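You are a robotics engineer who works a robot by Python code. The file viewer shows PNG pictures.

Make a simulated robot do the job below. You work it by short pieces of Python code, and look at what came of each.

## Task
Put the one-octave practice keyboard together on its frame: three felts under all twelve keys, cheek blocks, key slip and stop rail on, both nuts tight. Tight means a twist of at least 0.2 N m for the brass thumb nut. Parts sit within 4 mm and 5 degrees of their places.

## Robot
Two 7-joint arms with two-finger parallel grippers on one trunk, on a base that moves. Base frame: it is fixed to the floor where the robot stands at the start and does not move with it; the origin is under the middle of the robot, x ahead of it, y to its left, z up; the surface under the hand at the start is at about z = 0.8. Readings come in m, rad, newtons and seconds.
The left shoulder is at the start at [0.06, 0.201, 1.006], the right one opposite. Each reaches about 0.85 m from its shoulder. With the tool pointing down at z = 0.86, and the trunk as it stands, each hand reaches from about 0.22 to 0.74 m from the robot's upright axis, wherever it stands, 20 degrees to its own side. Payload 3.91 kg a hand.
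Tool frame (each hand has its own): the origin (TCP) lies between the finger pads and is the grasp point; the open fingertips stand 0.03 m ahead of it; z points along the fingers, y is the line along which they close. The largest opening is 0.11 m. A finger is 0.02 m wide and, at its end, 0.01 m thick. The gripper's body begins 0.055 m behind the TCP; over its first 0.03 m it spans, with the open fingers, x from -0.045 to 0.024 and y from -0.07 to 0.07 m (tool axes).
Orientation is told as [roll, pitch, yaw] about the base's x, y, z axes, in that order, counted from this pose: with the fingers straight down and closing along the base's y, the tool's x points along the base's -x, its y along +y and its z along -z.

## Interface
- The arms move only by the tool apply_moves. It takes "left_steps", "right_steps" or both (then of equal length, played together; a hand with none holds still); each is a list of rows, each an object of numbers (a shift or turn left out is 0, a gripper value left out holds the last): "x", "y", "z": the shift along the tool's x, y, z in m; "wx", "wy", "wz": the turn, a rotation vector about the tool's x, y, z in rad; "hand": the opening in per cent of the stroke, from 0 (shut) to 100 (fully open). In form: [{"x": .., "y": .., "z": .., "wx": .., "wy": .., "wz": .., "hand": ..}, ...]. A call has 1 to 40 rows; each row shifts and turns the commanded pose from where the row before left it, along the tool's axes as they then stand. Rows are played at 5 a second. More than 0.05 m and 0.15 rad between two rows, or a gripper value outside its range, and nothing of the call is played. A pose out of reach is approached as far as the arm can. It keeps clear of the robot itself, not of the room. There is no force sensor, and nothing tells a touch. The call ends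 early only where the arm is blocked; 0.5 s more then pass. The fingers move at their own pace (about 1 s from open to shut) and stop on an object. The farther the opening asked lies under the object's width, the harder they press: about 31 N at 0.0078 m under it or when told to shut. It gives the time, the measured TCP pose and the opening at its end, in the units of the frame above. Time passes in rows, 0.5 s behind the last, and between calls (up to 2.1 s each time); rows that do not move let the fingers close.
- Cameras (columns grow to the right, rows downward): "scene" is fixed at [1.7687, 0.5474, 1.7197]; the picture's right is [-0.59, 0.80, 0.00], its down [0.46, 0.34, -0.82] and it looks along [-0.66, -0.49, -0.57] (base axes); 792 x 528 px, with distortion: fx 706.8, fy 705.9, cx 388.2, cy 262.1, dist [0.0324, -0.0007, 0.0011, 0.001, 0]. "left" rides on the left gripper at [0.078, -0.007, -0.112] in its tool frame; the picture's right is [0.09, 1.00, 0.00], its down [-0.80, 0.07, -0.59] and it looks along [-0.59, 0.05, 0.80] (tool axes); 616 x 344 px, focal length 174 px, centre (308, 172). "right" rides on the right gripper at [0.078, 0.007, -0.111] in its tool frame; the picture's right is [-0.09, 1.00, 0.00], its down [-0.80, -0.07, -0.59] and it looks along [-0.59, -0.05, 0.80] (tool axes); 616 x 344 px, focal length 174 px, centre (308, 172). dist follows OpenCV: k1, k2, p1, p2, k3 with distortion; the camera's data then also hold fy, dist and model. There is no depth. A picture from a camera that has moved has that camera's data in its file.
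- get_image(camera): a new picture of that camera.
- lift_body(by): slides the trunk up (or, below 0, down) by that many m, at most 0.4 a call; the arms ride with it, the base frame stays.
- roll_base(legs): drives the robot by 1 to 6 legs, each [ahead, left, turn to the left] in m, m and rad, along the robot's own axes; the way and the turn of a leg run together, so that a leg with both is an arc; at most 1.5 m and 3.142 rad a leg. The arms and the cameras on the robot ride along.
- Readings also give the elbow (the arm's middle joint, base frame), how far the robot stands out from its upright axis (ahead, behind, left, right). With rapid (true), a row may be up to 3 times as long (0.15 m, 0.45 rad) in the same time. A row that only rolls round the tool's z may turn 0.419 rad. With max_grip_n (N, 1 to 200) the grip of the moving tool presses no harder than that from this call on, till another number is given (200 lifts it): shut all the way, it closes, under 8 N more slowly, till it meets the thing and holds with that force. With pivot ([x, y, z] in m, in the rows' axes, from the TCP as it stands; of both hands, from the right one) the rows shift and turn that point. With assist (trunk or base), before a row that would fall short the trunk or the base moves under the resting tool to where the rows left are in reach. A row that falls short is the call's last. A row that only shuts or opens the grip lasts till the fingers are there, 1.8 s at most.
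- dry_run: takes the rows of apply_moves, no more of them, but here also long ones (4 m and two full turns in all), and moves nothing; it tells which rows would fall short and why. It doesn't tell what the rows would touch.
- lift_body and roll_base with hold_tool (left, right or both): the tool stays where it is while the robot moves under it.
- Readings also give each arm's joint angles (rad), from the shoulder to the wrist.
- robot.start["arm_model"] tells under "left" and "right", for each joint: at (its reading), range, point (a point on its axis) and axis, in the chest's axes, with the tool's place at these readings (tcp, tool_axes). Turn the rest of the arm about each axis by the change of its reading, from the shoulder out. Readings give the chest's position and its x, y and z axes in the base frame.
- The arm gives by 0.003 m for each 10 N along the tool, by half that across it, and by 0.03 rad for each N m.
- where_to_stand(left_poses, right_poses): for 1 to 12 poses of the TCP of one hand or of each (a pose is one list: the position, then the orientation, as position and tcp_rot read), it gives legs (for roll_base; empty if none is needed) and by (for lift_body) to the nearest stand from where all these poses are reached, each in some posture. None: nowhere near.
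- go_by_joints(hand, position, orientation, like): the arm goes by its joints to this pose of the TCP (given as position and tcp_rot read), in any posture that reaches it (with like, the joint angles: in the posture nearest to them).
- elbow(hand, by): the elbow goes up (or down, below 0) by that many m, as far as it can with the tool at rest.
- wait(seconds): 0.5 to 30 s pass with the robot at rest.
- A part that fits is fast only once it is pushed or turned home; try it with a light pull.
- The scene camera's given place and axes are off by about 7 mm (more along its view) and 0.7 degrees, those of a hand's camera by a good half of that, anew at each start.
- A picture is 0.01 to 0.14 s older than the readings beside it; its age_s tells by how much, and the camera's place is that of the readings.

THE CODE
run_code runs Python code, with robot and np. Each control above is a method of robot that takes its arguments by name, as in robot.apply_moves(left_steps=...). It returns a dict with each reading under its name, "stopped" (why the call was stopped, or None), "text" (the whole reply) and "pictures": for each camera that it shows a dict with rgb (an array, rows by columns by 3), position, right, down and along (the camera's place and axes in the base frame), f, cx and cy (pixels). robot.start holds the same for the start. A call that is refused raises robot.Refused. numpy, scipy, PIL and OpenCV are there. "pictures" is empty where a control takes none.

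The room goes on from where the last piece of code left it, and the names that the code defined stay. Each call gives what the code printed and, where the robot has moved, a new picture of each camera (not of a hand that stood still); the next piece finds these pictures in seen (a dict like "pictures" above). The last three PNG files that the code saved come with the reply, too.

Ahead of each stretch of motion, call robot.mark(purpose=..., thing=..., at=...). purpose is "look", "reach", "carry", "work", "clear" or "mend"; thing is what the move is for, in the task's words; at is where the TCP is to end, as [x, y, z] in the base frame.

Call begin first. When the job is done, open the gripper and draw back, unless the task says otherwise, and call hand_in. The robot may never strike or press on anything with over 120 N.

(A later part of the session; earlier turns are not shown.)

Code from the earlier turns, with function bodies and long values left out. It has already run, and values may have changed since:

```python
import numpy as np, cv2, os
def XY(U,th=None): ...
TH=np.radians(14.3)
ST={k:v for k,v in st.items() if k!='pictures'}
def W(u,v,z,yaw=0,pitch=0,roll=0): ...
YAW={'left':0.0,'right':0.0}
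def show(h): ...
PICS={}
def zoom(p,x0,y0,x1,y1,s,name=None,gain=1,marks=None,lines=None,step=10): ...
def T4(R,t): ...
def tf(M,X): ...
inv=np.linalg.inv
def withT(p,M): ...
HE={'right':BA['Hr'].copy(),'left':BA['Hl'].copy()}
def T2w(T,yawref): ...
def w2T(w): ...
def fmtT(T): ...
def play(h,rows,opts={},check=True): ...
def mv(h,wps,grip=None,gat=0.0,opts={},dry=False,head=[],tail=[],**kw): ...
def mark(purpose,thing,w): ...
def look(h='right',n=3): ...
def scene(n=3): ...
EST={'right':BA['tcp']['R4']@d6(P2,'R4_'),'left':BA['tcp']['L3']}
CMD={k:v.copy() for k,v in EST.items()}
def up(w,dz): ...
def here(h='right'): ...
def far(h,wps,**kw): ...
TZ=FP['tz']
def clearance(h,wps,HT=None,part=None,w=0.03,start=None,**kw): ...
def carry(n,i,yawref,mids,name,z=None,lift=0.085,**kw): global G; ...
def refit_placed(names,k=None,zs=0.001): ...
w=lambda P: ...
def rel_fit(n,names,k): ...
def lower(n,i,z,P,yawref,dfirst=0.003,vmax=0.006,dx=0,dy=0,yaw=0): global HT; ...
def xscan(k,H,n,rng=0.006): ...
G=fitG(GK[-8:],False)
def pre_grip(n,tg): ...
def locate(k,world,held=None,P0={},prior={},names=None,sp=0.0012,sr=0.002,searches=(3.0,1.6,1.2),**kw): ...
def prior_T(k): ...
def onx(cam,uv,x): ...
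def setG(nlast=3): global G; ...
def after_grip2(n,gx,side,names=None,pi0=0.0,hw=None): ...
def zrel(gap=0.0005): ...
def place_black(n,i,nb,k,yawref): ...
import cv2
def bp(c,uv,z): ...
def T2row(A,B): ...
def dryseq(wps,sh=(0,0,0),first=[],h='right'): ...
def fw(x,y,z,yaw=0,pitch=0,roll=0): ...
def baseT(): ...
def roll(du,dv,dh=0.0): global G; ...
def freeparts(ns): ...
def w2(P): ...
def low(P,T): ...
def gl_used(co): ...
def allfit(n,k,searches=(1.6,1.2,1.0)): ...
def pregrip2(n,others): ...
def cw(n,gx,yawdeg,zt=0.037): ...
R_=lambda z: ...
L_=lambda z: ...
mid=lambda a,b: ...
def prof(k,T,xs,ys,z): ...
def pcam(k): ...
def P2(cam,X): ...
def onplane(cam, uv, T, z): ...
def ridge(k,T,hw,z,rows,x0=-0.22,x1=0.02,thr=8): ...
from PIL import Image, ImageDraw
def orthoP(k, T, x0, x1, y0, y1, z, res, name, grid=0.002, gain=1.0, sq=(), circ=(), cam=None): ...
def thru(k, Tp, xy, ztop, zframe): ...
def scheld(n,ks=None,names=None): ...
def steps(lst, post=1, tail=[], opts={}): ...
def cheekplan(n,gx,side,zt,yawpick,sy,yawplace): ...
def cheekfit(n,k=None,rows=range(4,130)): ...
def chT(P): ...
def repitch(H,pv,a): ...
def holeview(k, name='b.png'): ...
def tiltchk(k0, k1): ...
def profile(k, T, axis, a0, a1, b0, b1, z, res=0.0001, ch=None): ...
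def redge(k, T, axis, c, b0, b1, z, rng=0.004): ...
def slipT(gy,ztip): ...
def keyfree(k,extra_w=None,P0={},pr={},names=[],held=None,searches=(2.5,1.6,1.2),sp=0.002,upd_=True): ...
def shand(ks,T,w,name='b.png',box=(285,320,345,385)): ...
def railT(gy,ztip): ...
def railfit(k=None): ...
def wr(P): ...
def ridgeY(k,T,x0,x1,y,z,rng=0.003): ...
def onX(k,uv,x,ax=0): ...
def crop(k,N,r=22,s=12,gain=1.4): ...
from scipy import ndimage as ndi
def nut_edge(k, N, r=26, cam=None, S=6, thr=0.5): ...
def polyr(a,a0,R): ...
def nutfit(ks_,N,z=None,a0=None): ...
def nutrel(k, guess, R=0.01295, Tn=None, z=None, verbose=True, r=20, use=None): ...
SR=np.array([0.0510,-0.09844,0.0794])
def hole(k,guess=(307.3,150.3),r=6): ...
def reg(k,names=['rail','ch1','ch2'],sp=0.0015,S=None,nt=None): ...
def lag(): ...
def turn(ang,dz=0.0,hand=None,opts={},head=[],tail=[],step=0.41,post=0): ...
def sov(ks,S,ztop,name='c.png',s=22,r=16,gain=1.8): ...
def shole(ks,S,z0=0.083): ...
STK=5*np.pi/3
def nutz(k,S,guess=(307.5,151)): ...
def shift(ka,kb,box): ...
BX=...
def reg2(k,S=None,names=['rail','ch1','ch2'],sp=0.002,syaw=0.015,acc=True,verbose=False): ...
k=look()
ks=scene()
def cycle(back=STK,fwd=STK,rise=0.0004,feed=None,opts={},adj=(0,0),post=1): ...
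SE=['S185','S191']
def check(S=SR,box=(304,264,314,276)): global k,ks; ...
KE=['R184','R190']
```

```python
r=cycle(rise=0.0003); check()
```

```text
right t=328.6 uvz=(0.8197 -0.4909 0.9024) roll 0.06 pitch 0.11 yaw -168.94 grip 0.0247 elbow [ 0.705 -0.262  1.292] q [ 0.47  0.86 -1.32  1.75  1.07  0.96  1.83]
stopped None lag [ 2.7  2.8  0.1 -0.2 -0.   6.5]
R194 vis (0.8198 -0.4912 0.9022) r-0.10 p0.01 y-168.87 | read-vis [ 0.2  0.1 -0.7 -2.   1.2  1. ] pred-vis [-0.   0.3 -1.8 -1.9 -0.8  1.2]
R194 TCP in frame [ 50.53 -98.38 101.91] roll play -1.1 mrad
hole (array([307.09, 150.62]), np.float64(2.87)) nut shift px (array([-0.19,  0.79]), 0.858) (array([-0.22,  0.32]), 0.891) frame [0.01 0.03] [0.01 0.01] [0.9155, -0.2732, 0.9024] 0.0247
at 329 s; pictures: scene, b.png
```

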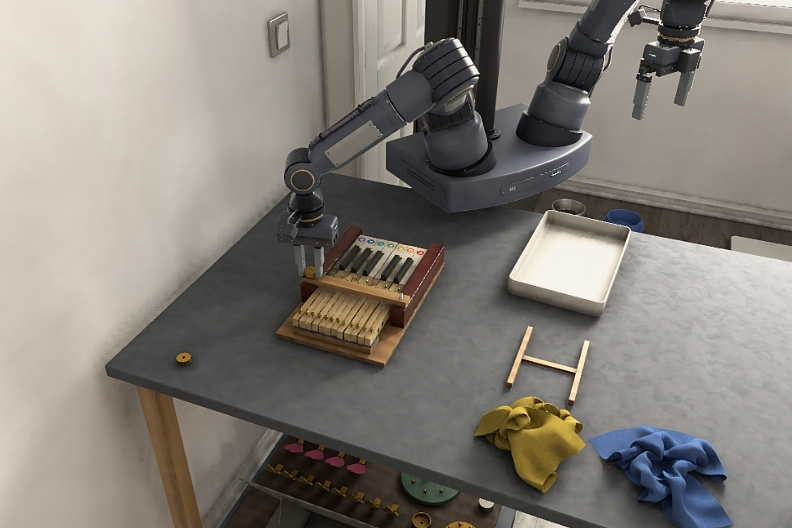

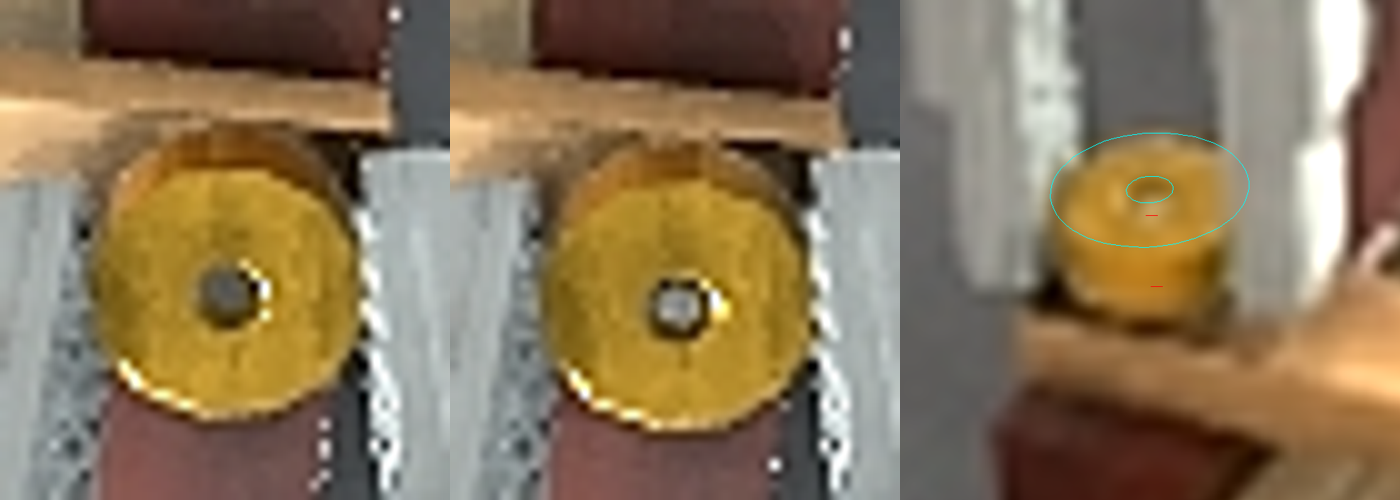

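```python
r=cycle(rise=0.0014); check()
```

```text
right t=336.6 uvz=(0.8201 -0.4908 0.9027) roll 0.06 pitch 0.06 yaw -168.71 grip 0.0252 elbow [ 0.705 -0.263  1.29 ] q [ 0.47  0.86 -1.32  1.74  1.06  0.96  1.83]
stopped None lag [ 3.1  2.8  0.3 -0.2 -1.   2.5]
R196 vis (0.8200 -0.4911 0.9024) r-0.14 p0.05 y-168.79 | read-vis [ 0.3  0.2 -0.8 -1.9 -0.  -1.3] pred-vis [-0.2  0.  -0.4 -0.6 -0.5  1.4]
R196 TCP in frame [ 50.76 -98.34 102.07] roll play 0.6 mrad
hole (array([307.23, 150.53]), np.float64(2.71)) nut shift px (array([-0.01,  1.02]), 0.86) (array([0.01, 0.24]), 0.876) frame [-0.    0.02] [-0.02 -0.  ] [0.9159, -0.273, 0.9027] 0.0252
at 337 s; pictures: scene, b.png
```

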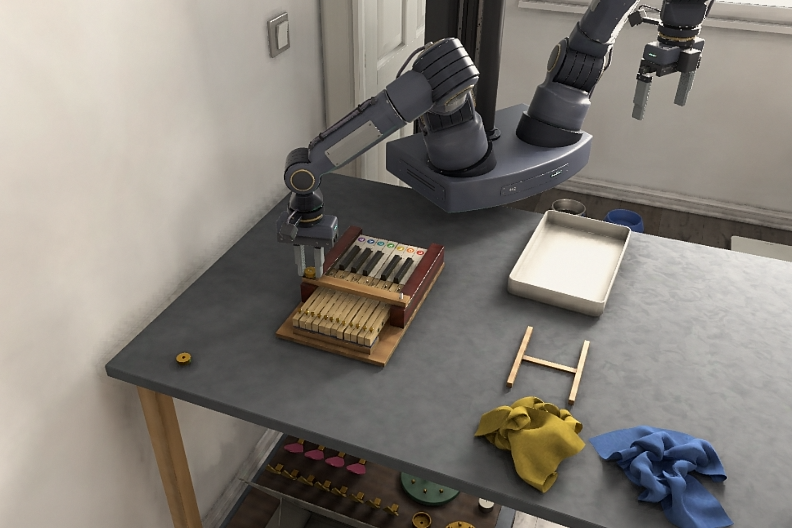

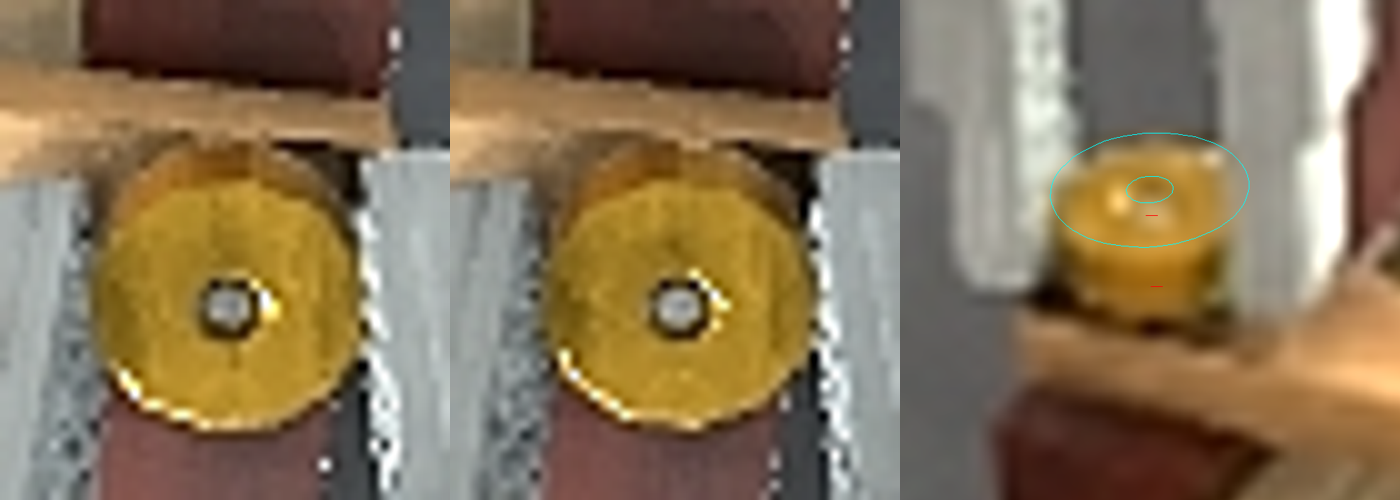

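```python
def nutphase(k,zt=0.0215,name=None,Tn=None,verbose=True):
    # angle of the nut's flats against the pads, from its outline on the plane z=zt of the tool
    p=PICS[k]; c=withT(p,HE['right']); im=np.asarray(p['rgb'],np.float32)
    uv,_=hole(k); C=onplane(c,uv[None],np.eye(4),zt)[0]
    a=np.radians(np.arange(0,360,2.0)); rr=np.arange(0.0105,0.0150,0.00005)
    X=np.stack([C[0]+np.cos(a)[:,None]*rr,C[1]+np.sin(a)[:,None]*rr,np.full((len(a),len(rr)),zt)],-1).reshape(-1,3)
    q=P2(c,X).reshape(len(a),len(rr),2).astype(np.float32); s=cv2.remap(im,q[...,0],q[...,1],cv2.INTER_CUBIC)
    g=0.3*s[...,0]+0.6*s[...,1]+0.1*s[...,2]; f=s[...,1]-s[...,2]; f=ndi.gaussian_filter1d(f+0.3*g,3,axis=1); d=-np.gradient(f,axis=1)
    sel=(rr>0.0118)&(rr<0.0140); i=np.argmax(d*sel,1); re=rr[i]; w=d[np.arange(len(a)),i]; w=np.clip(w/np.median(w),0,1.3)
    ok=(np.abs(np.sin(a))<np.sin(np.radians(68)))
    def A(n): return np.stack([np.ones_like(a),np.cos(a),np.sin(a),np.cos(2*a),np.sin(2*a),np.cos(3*a),np.sin(3*a),np.cos(12*a),np.sin(12*a)],1)
    ww_=w*ok
    for it in range(4):
        co=np.linalg.lstsq(A(0)*ww_[:,None],re*ww_,rcond=None)[0]; e=re-A(0)@co; ww_=w*ok/np.sqrt(1+(e/0.0002)**2)
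    ph=np.degrees(np.arctan2(co[8],co[7]))/12; off=(ph-15+15)%30-15
    if verbose: print(k,'flats off %.1f deg (+ is clockwise)  amp %.2f mm  R %.2f  rms %.2f'%(off,np.hypot(co[7],co[8])*1000,co[0]*1000,np.sqrt((e**2*ww_).sum()/ww_.sum())*1000),'grip',p['w'])
    return off
for kk in ['R174','R176','R177','R183','R184','R188','R190','R192','R194','R196']: nutphase(kk)
```

```text
R174 flats off 1.7 deg (+ is clockwise)  amp 0.18 mm  R 12.53  rms 0.09 grip 0.04
R176 flats off 0.8 deg (+ is clockwise)  amp 0.15 mm  R 12.63  rms 0.13 grip 0.0245
R177 flats off 0.2 deg (+ is clockwise)  amp 0.17 mm  R 12.55  rms 0.14 grip 0.0245
R183 flats off 1.3 deg (+ is clockwise)  amp 0.14 mm  R 12.50  rms 0.12 grip 0.0245
R184 flats off -0.1 deg (+ is clockwise)  amp 0.12 mm  R 12.62  rms 0.14 grip 0.0245
R188 flats off -0.2 deg (+ is clockwise)  amp 0.15 mm  R 12.63  rms 0.13 grip 0.0338
R190 flats off -0.1 deg (+ is clockwise)  amp 0.18 mm  R 12.81  rms 0.19 grip 0.0247
R192 flats off -0.0 deg (+ is clockwise)  amp 0.15 mm  R 12.86  rms 0.17 grip 0.0247
R194 flats off -1.0 deg (+ is clockwise)  amp 0.20 mm  R 12.77  rms 0.14 grip 0.0247
R196 flats off 13.3 deg (+ is clockwise)  amp 0.20 mm  R 12.63  rms 0.15 grip 0.0252
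at 337 s; pictures: none, as the robot has not moved
```

```python
def snug(deg,opts={},head=[],S=SR):
    global k
    r=turn(np.radians(deg),0.0,head=head,post=1,opts=opts,step=0.14); k=look(); ph=nutphase(k); P,T=reg2(k)
    yv=np.degrees(np.arctan2(T[1,1],T[0,1])); print('q7',ST['right_joint angles'][6],'yaw read',ST['right_tcp_rot'][2],'nut angle in world (mod 30) %.1f'%((yv-ph)%30)); KE.append(k)
    Image.fromarray(np.hstack([np.asarray(Image.fromarray(np.clip(np.asarray(PICS[q]['rgb'],np.float32)[120:170,285:330]*1.6,0,255).astype(np.uint8)).resize((450,500),Image.BICUBIC)) for q in KE[-3:]])).save('b.png')
T=PICS['R196']['T']; print('before: nut angle %.1f'%((np.degrees(np.arctan2(T[1,1],T[0,1]))-13.3)%30))
mark('work','brass thumb nut',fw(SR[0],SR[1],0.102,-180))
snug(10,opts=dict(max_grip_n=31),head=[dict(hand=0.0)])
```

```text
before: nut angle 12.2
right t=337.6 uvz=(0.8197 -0.4903 0.9041) roll 0.06 pitch -0.17 yaw -178.17 grip 0.0243 elbow [ 0.705 -0.26   1.282] q [ 0.46  0.88 -1.34  1.74  1.08  0.97  1.99]
stopped None lag [ 3.2  1.7 -1.1 -0.6 -5.1 -7. ]
R198 flats off 2.7 deg (+ is clockwise)  amp 0.20 mm  R 12.71  rms 0.15 grip 0.0243
R198 vis (0.8204 -0.4913 0.9026) r-0.05 p-0.02 y-178.23 | read-vis [-0.4 -0.4 -1.6 -1.3 -0.5  0.4] pred-vis [-0.4 -0.2  0.2  1.6  0.8  9.8]
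R198 TCP in frame [ 51.2  -98.54 102.26] roll play -2.8 mrad
q7 1.99 yaw read -2.86 nut angle in world (mod 30) 13.3
at 338 s; pictures: scene, right, b.png
```

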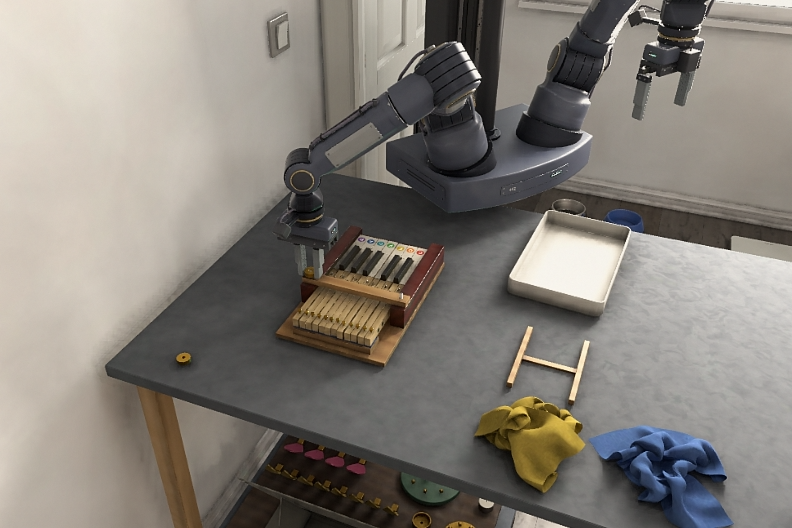

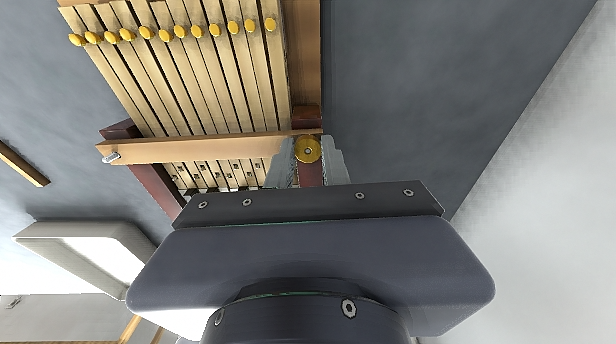

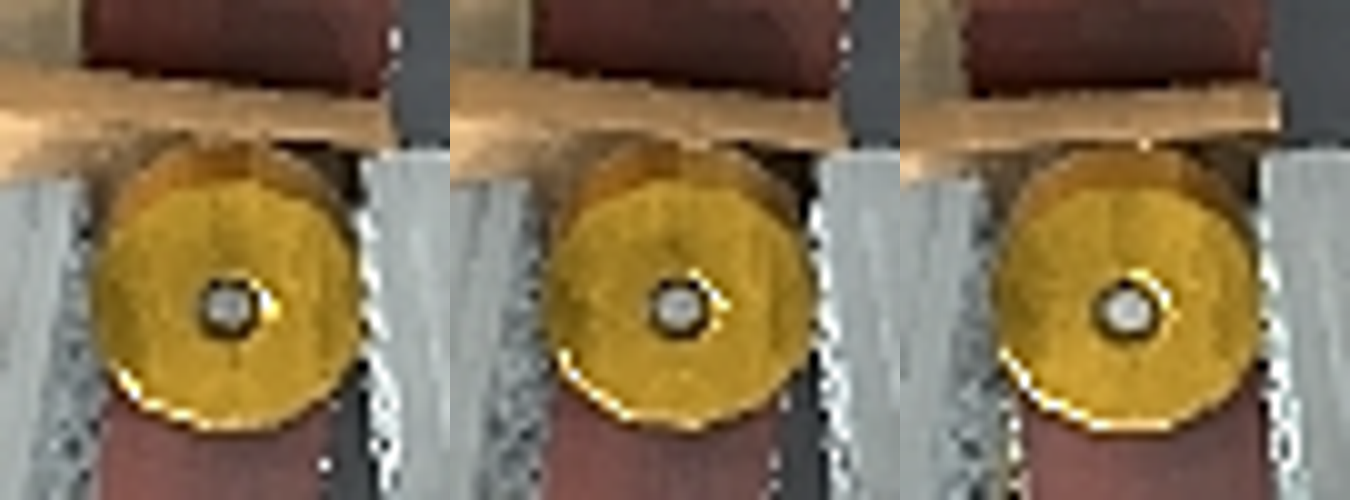

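```python
snug(7)
print(shift('S172',scene(),BX['rear left']))
```

```text
right t=338.2 uvz=(0.8199 -0.4903 0.9039) roll 0.17 pitch 0.00 yaw -185.21 grip 0.0243 elbow [ 0.708 -0.255  1.282] q [ 0.46  0.89 -1.35  1.74  1.09  0.98  2.1 ]
stopped None lag [ 3.6  1.4 -0.9 -2.8 -2.2 -6.2]
R199 flats off -0.6 deg (+ is clockwise)  amp 0.12 mm  R 12.78  rms 0.16 grip 0.0243
R199 vis (0.8207 -0.4913 0.9024) r-0.10 p0.01 y175.28 | read-vis [-0.  -0.1 -1.2 -4.5 -1.6  8.2] pred-vis [-0.2  0.  -0.1 -0.9 -0.7  8.9]
R199 TCP in frame [ 51.4  -98.51 102.12] roll play -8.3 mrad
q7 2.105 yaw read -2.983 nut angle in world (mod 30) 10.2
(array([0.01, 0.  ]), 0.999)
at 338 s; pictures: scene, right, b.png
```

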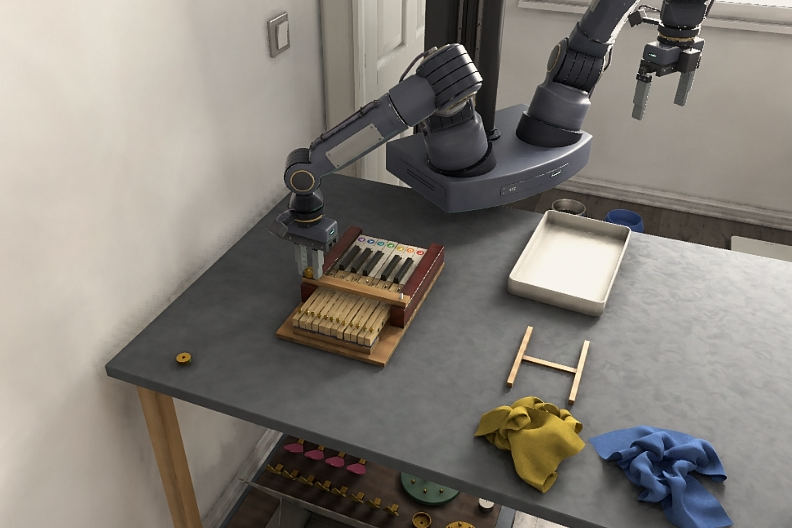

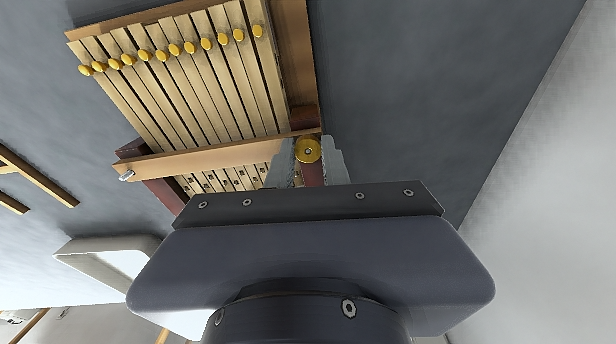

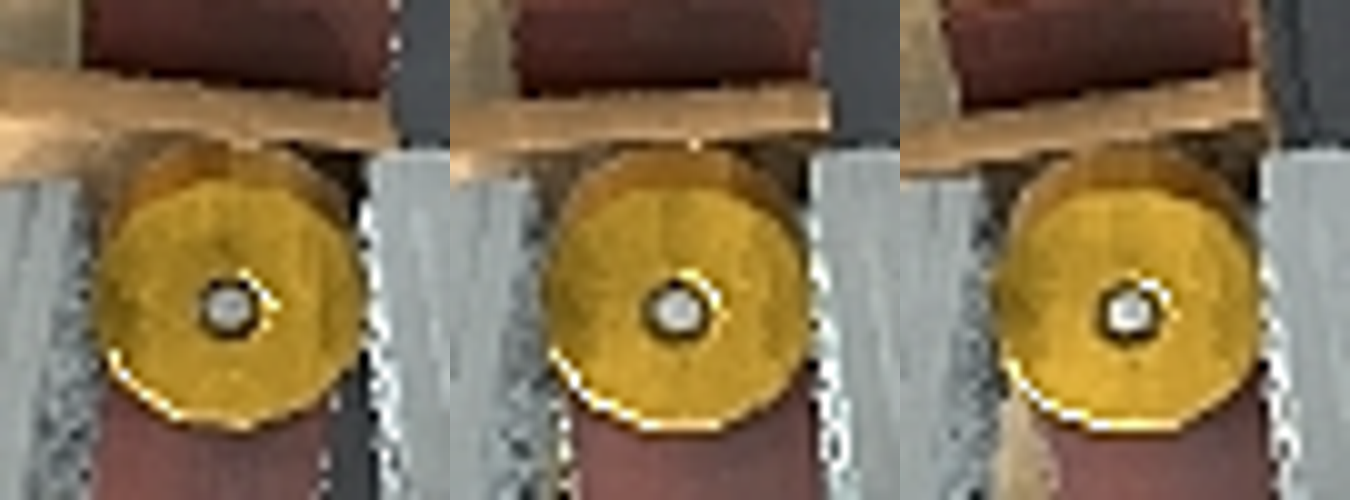

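```python
snug(12)
print(shift('S172',scene(),BX['rear left']))
```

```text
right t=338.9 uvz=(0.8197 -0.4910 0.9029) roll 0.11 pitch 0.11 yaw -197.37 grip 0.0247 elbow [ 0.709 -0.248  1.274] q [ 0.45  0.92 -1.39  1.75  1.14  1.01  2.29]
stopped None lag [ 3.8  1.3  0.1 -2.3 -0.2 -3.4]
R201 flats off -7.4 deg (+ is clockwise)  amp 0.06 mm  R 12.59  rms 0.15 grip 0.0247
R201 vis (0.8198 -0.4913 0.9029) r0.03 p0.08 y162.82 | read-vis [-0.3  0.1 -0.2 -0.8  0.5  2.7] pred-vis [ 0.8 -0.3  0.5  2.4 -1.6 -8.1]
R201 TCP in frame [ 50.59 -98.53 102.65] roll play -0.0 mrad
q7 2.292 yaw read 3.088 nut angle in world (mod 30) 4.6
(array([-0.01,  0.02]), 0.997)
at 339 s; pictures: scene, right, b.png
```

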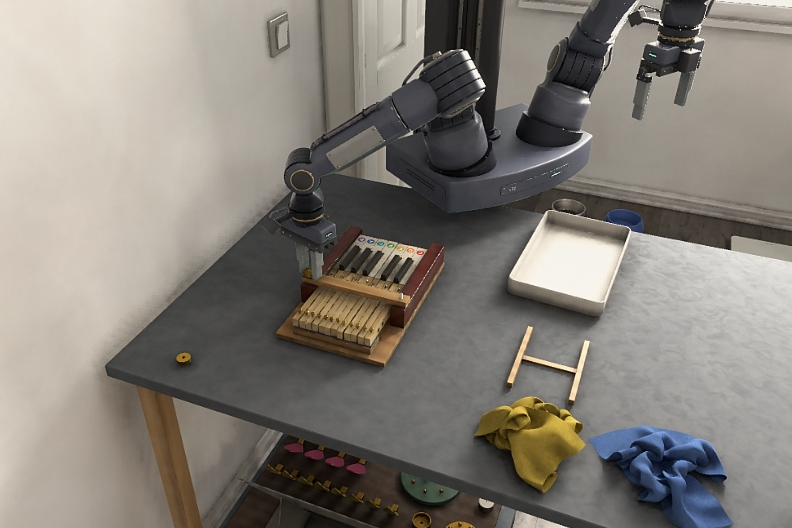

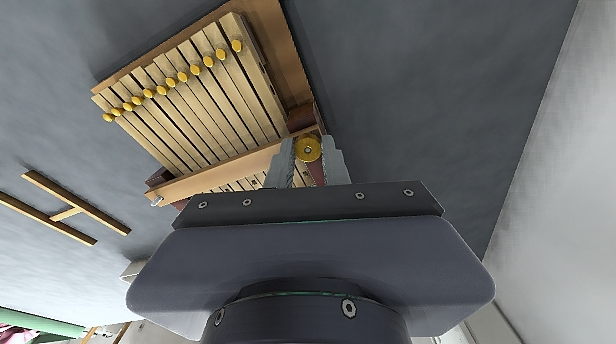

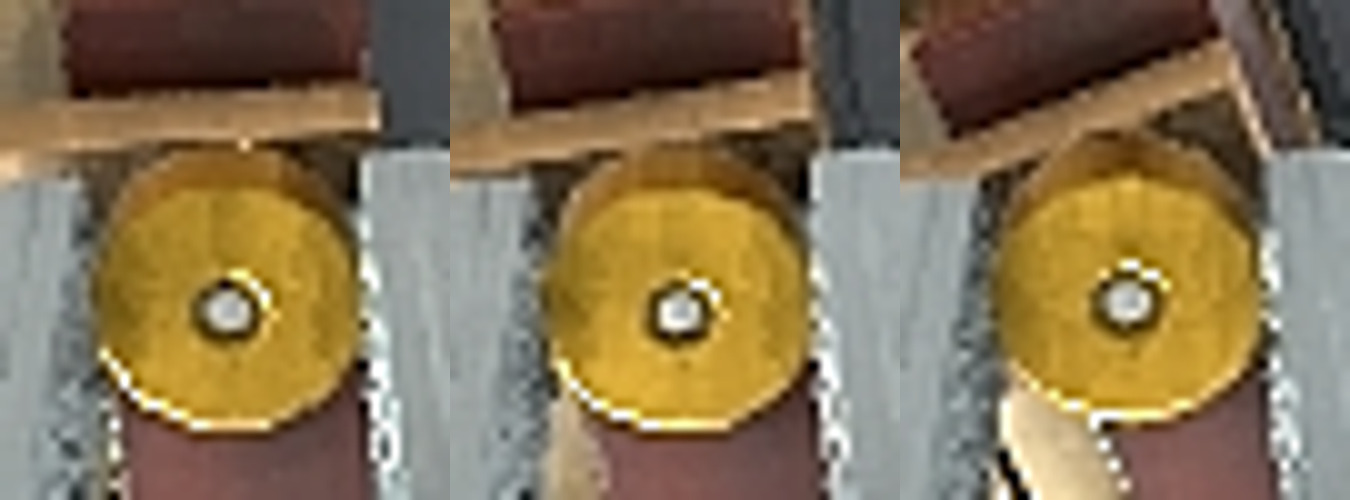

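```python
mark('clear','brass thumb nut',up(here(),0.04))
k0=k; print(ST['right_tcp_rot'],ST['right_joint angles'],lag())
r=play('right',[dict(hand=36.0)],{},check=False); print(ST['right_tcp_rot'],ST['right_joint angles'],lag())
k=look(); ph=nutphase(k); P,T=reg2(k); nutz(k,SR); ks=scene()
yv=np.degrees(np.arctan2(T[1,1],T[0,1])); print('nut angle %.1f'%((yv-ph)%30))
zoom(PICS[k],270,115,350,180,12,'b.png',1.4)
```

```text
[0.002, 0.002, 3.088] [0.45, 0.923, -1.388, 1.751, 1.136, 1.011, 2.292] [ 3.8  1.3  0.1 -2.3 -0.2 -3.4]
[0.002, 0.0, 3.087] [0.452, 0.923, -1.388, 1.747, 1.134, 1.012, 2.295] [ 4.2  0.9  0.2 -2.3 -2.2 -2.4]
R203 flats off -9.6 deg (+ is clockwise)  amp 0.19 mm  R 12.54  rms 0.12 grip 0.04
R203 vis (0.8202 -0.4903 0.9022) r0.11 p-0.02 y162.57 | read-vis [ 0.2  1.  -0.9  0.7  1.2 -0.2] pred-vis [-0.1  1.1 -0.7  1.3  1.8 -4.3]
R203 TCP in frame [ 50.97 -97.52 101.9 ] roll play 1.2 mrad
R203 nut top z 80.90 miss px [-0.44 -0.01] in tool [ 0.31  0.83 21.  ]
nut angle 6.5
at 340 s; pictures: scene, right, b.png
```

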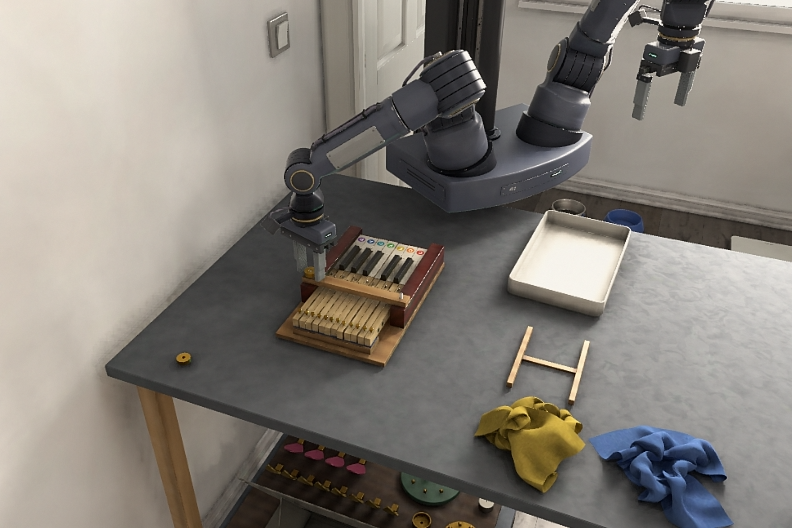

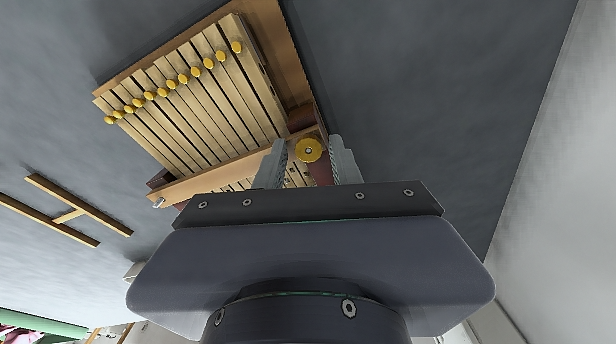

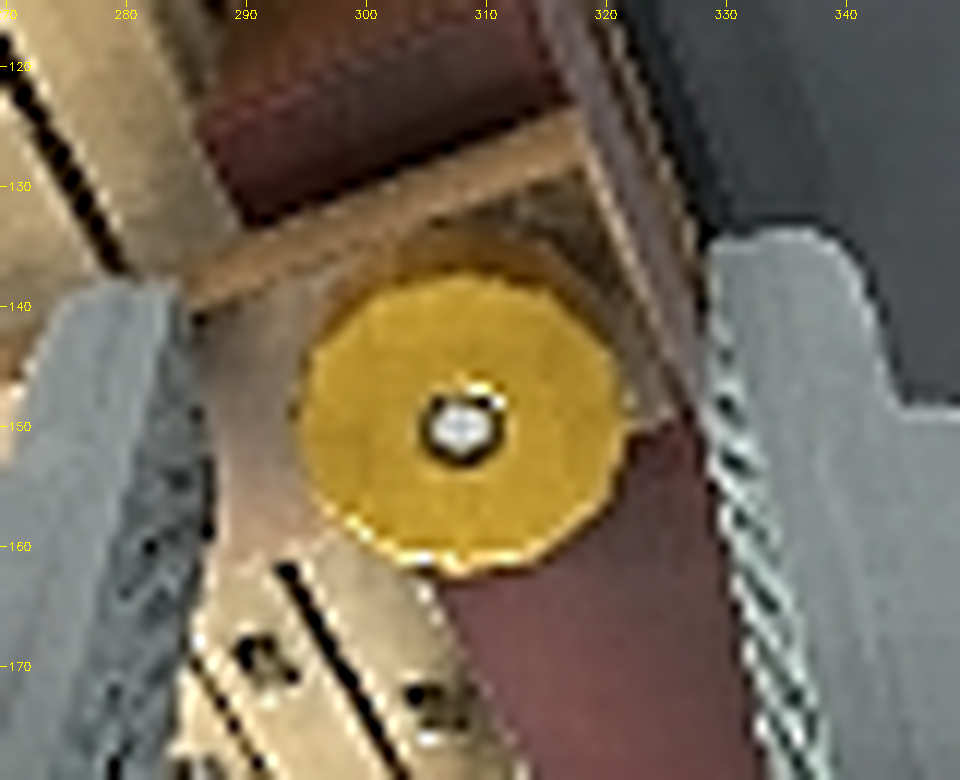

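```python
mark('work','brass thumb nut',fw(SR[0],SR[1],0.102,-215))
YAW['right']+=np.radians(9.6)
snug(14,head=[dict(wz=-np.radians(9.6),y=0.0005,z=-0.0003),dict(hand=0.0)])
print(PICS[k]['age_s'],shift('S172',scene(),BX['rear left']))
```

```text
right t=341.4 uvz=(0.8202 -0.4913 0.9028) roll -0.06 pitch 0.00 yaw -201.55 grip 0.0249 elbow [ 0.712 -0.252  1.275] q [ 0.45  0.92 -1.39  1.75  1.14  1.01  2.36]
stopped None lag [ 4.4  0.6  0.5  0.6 -2.1 -7.2]
R205 flats off -11.7 deg (+ is clockwise)  amp 0.22 mm  R 12.57  rms 0.18 grip 0.0249
R205 vis (0.8203 -0.4909 0.9025) r-0.12 p-0.06 y158.46 | read-vis [ 0.3 -0.3 -0.7  0.2  1.8  1.5] pred-vis [-0.3 -0.  -0.  -4.   0.8  5. ]
R205 TCP in frame [ 51.09 -98.15 102.16] roll play -2.4 mrad
q7 2.363 yaw read 3.015 nut angle in world (mod 30) 4.4
0.142 (array([-0.01,  0.03]), 0.999)
at 341 s; pictures: scene, right, b.png
```

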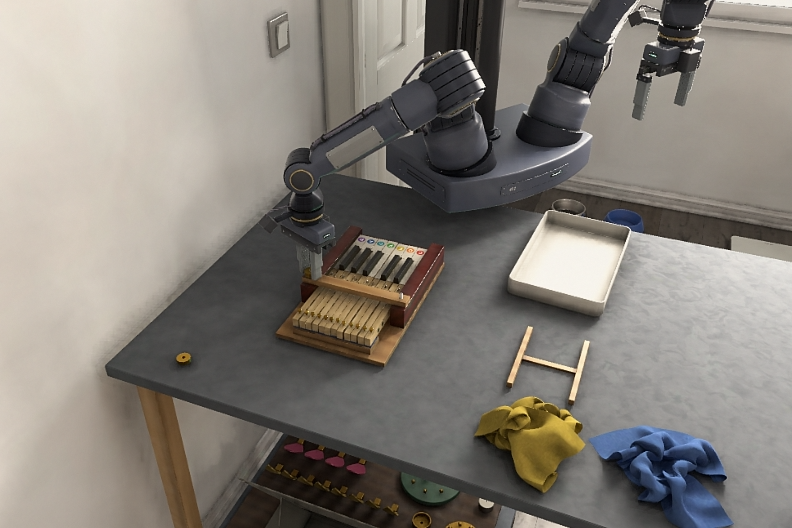

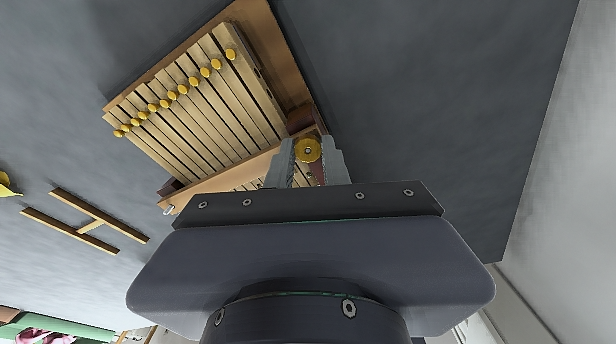

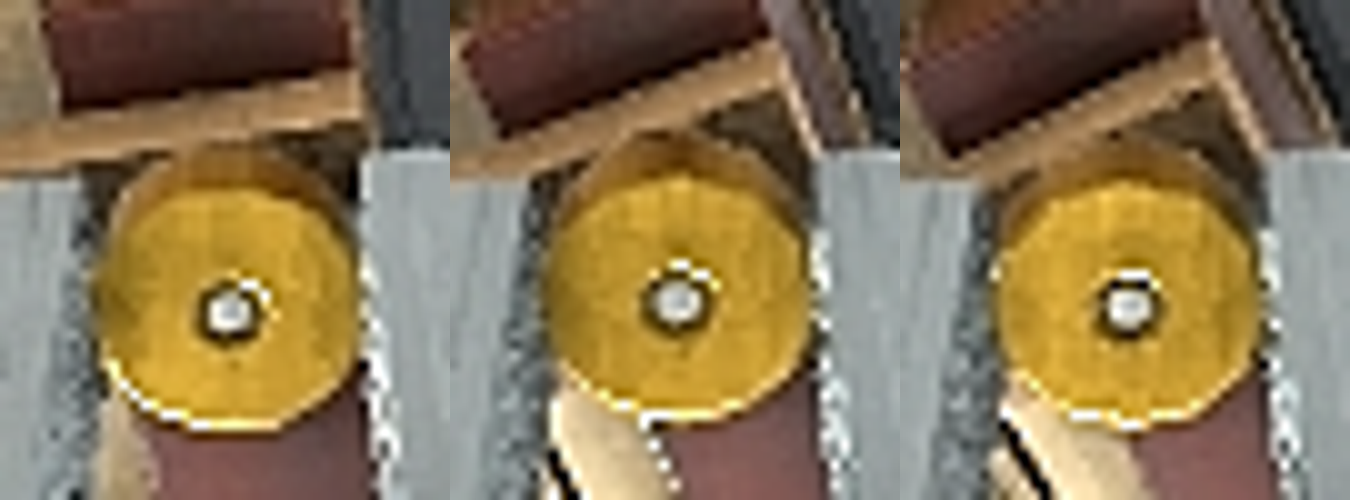

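```python
mark('clear','brass thumb nut',up(here(),0.04))
print(ST['right_tcp_rot'],ST['right_joint angles'],lag())
r=play('right',[dict(hand=36.0)],{},check=False); print(ST['right_tcp_rot'],ST['right_joint angles'],lag())
k=look(); ph=nutphase(k); P,T=reg2(k); yv=np.degrees(np.arctan2(T[1,1],T[0,1])); print('nut angle %.1f'%((yv-ph)%30))
N2u=np.array([1.0728,-0.6292,0.8118]); LAM=21
def n2w(yaw,back=0.0,lam=LAM,N=N2u,d=0.0033):
    T=w2T(W(N[0],N[1],N[2]-0.0035,yaw,-lam,0)); T=T@T4(np.eye(3),[0,0,-(0.0315-d)-back]); return T2w(T,TH+np.radians(yaw))
print(w2T(n2w(-23))[:3,:3].round(2), fmtT(w2T(n2w(-23))))
w0=T2w(G@CMD['right'],YAW['right']); print(np.degrees(w0[5]-TH))
g=n2w(-23,0.028)
wps2=[up(w0,0.012),up(w0,0.028),W(0.86,-0.51,0.945,-165,0),W(0.96,-0.575,0.925,-85,-10),up(n2w(-30,0.045),0.008),g]
far('right',wps2,dry=True,opts=dict(rapid=True),vmax=0.05,wmax=0.3); clearance('right',wps2,w=0.04)
dryseq([g,n2w(-23),n2w(-10),n2w(-36)],first=wps2[:-1]);
```

```text
[-0.001, 0.0, 3.015] [0.454, 0.922, -1.386, 1.749, 1.138, 1.014, 2.363] [ 4.4  0.6  0.5  0.6 -2.1 -7.2]
[-0.001, 0.001, 3.004] [0.454, 0.923, -1.388, 1.749, 1.138, 1.016, 2.374] [ 4.1  0.6  0.4  0.6 -1.1  3.8]
R207 flats off -12.0 deg (+ is clockwise)  amp 0.12 mm  R 12.65  rms 0.19 grip 0.0399
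R207 vis (0.8197 -0.4915 0.9023) r-0.22 p-0.12 y157.81 | read-vis [ 0.3 -0.2 -1.4 -2.3  2.5 -0.6] pred-vis [  0.4  -0.8  -0.1  -1.8   1.  -11.3]
R207 TCP in frame [ 50.42 -98.77 102.02] roll play 3.3 mrad
nut angle 4.1
[[-0.92  0.15  0.35]
 [ 0.14  0.99 -0.05]
 [-0.36  0.   -0.93]] (1.0635 -0.6253 0.8346) r0.00 p-21.00 y-23.00
-202.09443679003306
14 every row is in reach
clear {'wall': 0.102, 'chest': 0.331, 'stud': 0.016}
every row is in reach
at 342 s; pictures: scene, right
```

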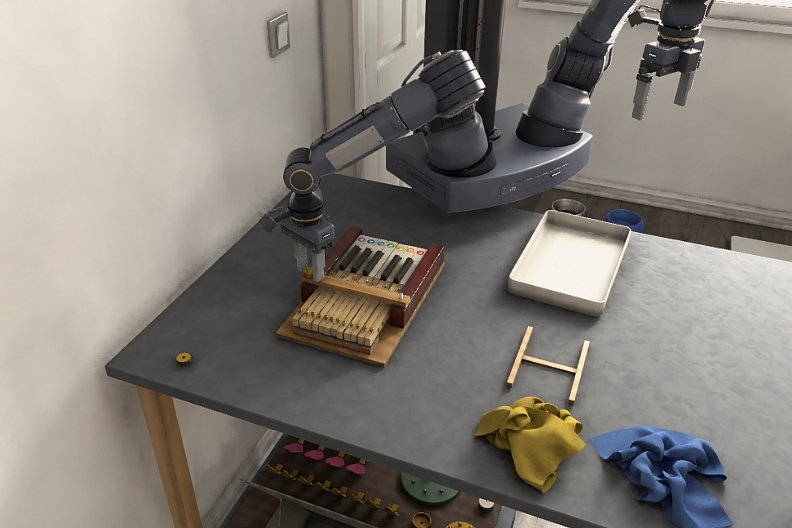

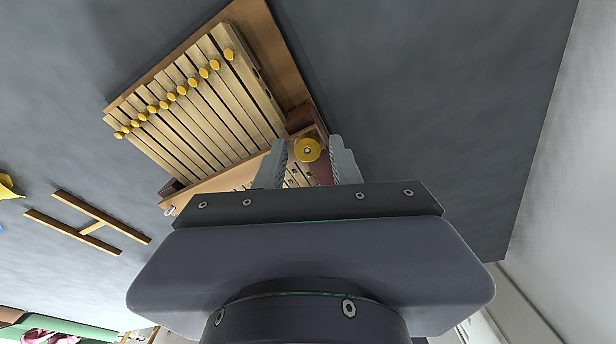

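```python
mark('reach','brass thumb nut',n2w(-23))
r=far('right',wps2,opts=dict(rapid=True),vmax=0.05,wmax=0.3,post=1)
k=look(); ks=scene()
Nw,Nt,off,T=nutrel(k,tf(inv(prior_T(k)),np.array([*XY(N2u)[:2],N2u[2]])),r=24)
nutrel(k,Nt,z=0.8118,r=24)
zoom(PICS[k],270,105,350,170,12,'b.png',1.2)
```

```text
right t=345.9 uvz=(1.0564 -0.6198 0.8584) roll 0.00 pitch -21.26 yaw -22.78 grip 0.0399 elbow [ 0.75  -0.421  1.173] q [ 1.17  1.09 -0.72  0.67  0.75  0.8  -0.28]
R208 world [ 1.0727 -0.6282  0.8119] tool [-0.3  -0.39 50.9 ] R 0.01295 flat off 12.0 deg rms 0.26 hole [-0.07 -0.11]
R208 world [ 1.0727 -0.6282  0.8118] tool [-0.34 -0.38 50.99] R 0.01294 flat off 12.7 deg rms 0.25 hole [-0.14 -0.14]
at 346 s; pictures: scene, right, b.png
```

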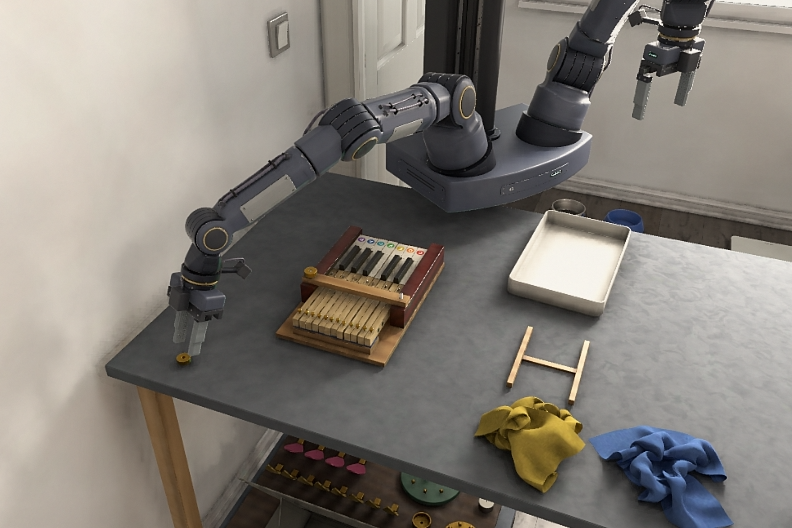

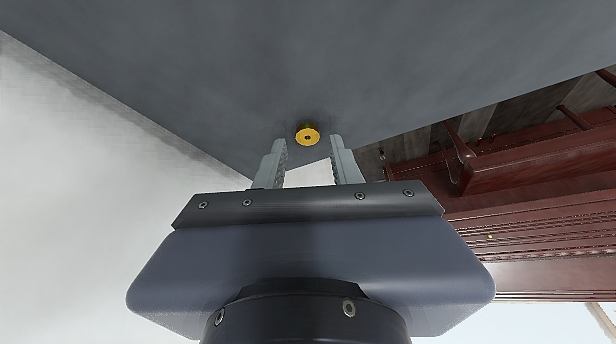

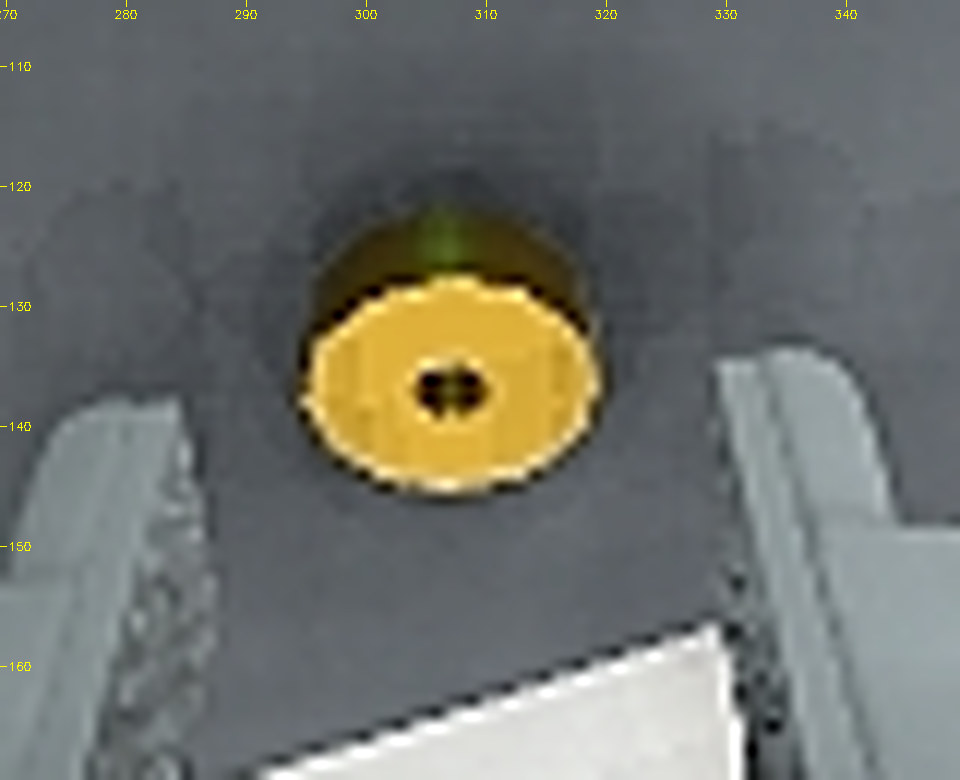

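```python
print(fmtT(prior_T(k)),fmtT(EST['right']))
N2u=np.array([1.0727,-0.6282,0.8118]); Y2=-10.5
mark('reach','brass thumb nut',n2w(Y2,N=N2u))
r=mv('right',[n2w(-14,0.013,N=N2u),n2w(Y2,0.0007,N=N2u)],post=1)
k=look()
Nw,Nt,off,T=nutrel(k,tf(inv(prior_T(k)),np.array([*XY(N2u)[:2],N2u[2]])),r=24)
nutrel(k,Nt,z=0.8118,r=24)
print('lowest finger corner over table',(tf(T,[0.01,0,0.0315])[2]-TZ)*1000,(tf(T,[-0.01,0,0.0315])[2]-TZ)*1000)
zoom(PICS[k],270,110,350,175,12,'b.png',1.2)
```

```text
(1.0556 -0.6206 0.8592) r-0.01 p-21.18 y-22.88 (1.0543 -0.6213 0.8608) r-0.00 p-21.00 y-23.00
right t=347.1 uvz=(1.0650 -0.6258 0.8354) roll -0.06 pitch -21.26 yaw -10.23 grip 0.0399 elbow [ 0.748 -0.454  1.143] q [ 1.27  1.18 -0.63  0.51  0.76  0.86 -0.5 ]
R210 world [ 1.0724 -0.6289  0.8137] tool [-0.35 -1.27 23.73] R 0.01295 flat off 1.6 deg rms 0.31 hole [-0.08  0.06]
R210 world [ 1.0747 -0.6294  0.8118] tool [-1.79 -1.41 26.34] R 0.01317 flat off 1.4 deg rms 0.33 hole [-0.06  0.03]
lowest finger corner over table 2.442161000932974 9.65726719980875
at 347 s; pictures: scene, right, b.png
```

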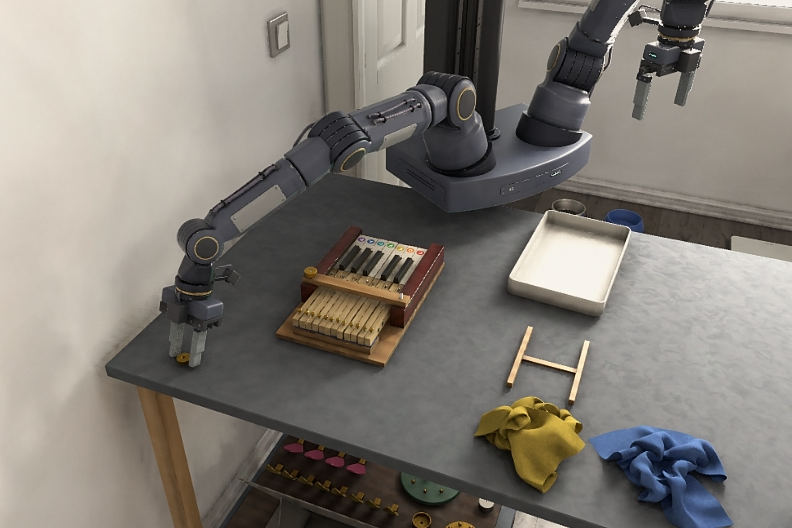

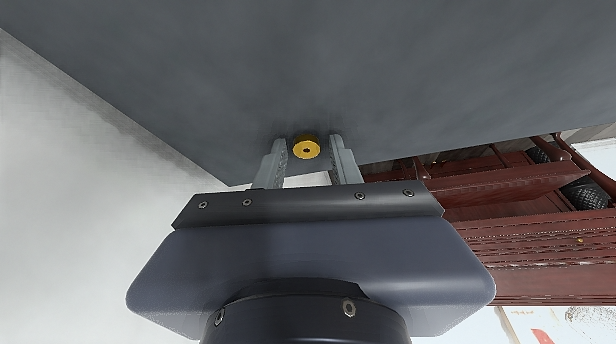

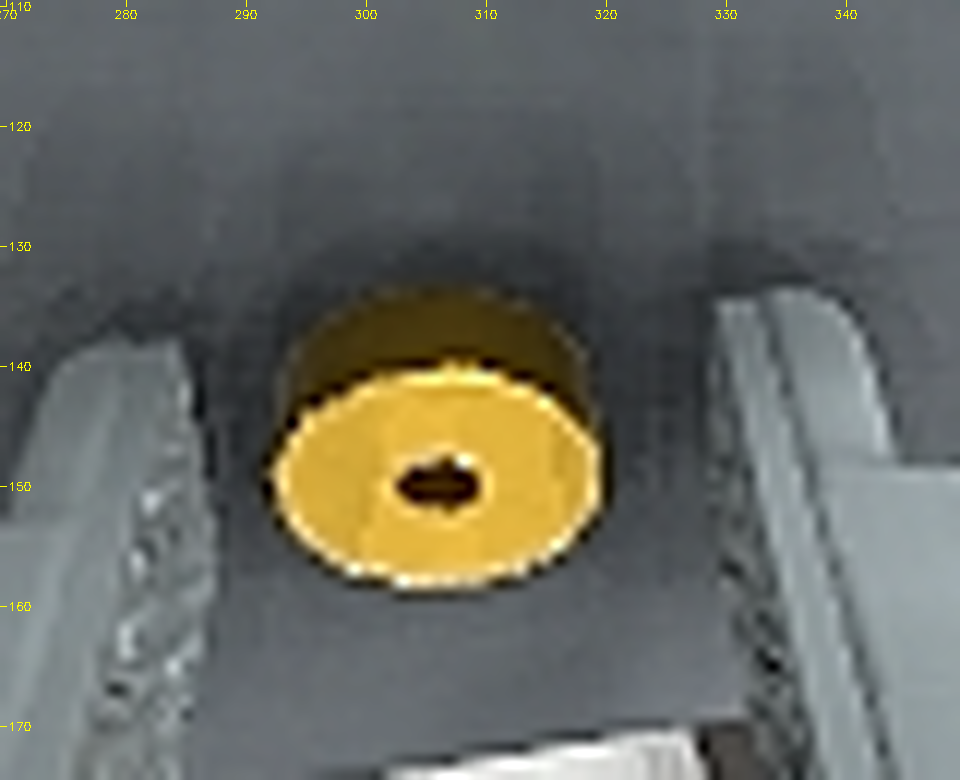

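```python
r=play('right',[dict(y=-0.0008),dict(hand=0.0),dict(x=0.0)],dict(max_grip_n=20),check=False); show('right')
k=look(); ks=scene(); KN2=k; SN2=ks
Nw,Nt,off,T=nutrel(k,np.array([-0.001,0,0.025]),r=24)
nutrel(k,Nt,z=0.8118,r=24)
zoom(PICS[k],270,110,350,175,12,'b.png',1.2)
zoom(PICS[ks],160,315,215,375,15,'a.png',1.5)
```

```text
right t=348.6 uvz=(1.0654 -0.6263 0.8355) roll -0.11 pitch -21.03 yaw -10.06 grip 0.0246 elbow [ 0.745 -0.452  1.139] q [ 1.27  1.18 -0.63  0.5   0.76  0.87 -0.49]
R211 world [ 1.0738 -0.6284  0.8117] tool [-0.45  0.06 25.37] R 0.01295 flat off -2.6 deg rms 0.39 hole [-0.02 -0.07]
R211 world [ 1.0737 -0.6284  0.8118] tool [-0.42  0.05 25.3 ] R 0.01293 flat off -1.8 deg rms 0.38 hole [-0.14 -0.02]
at 349 s; pictures: scene, right, b.png, a.png
```

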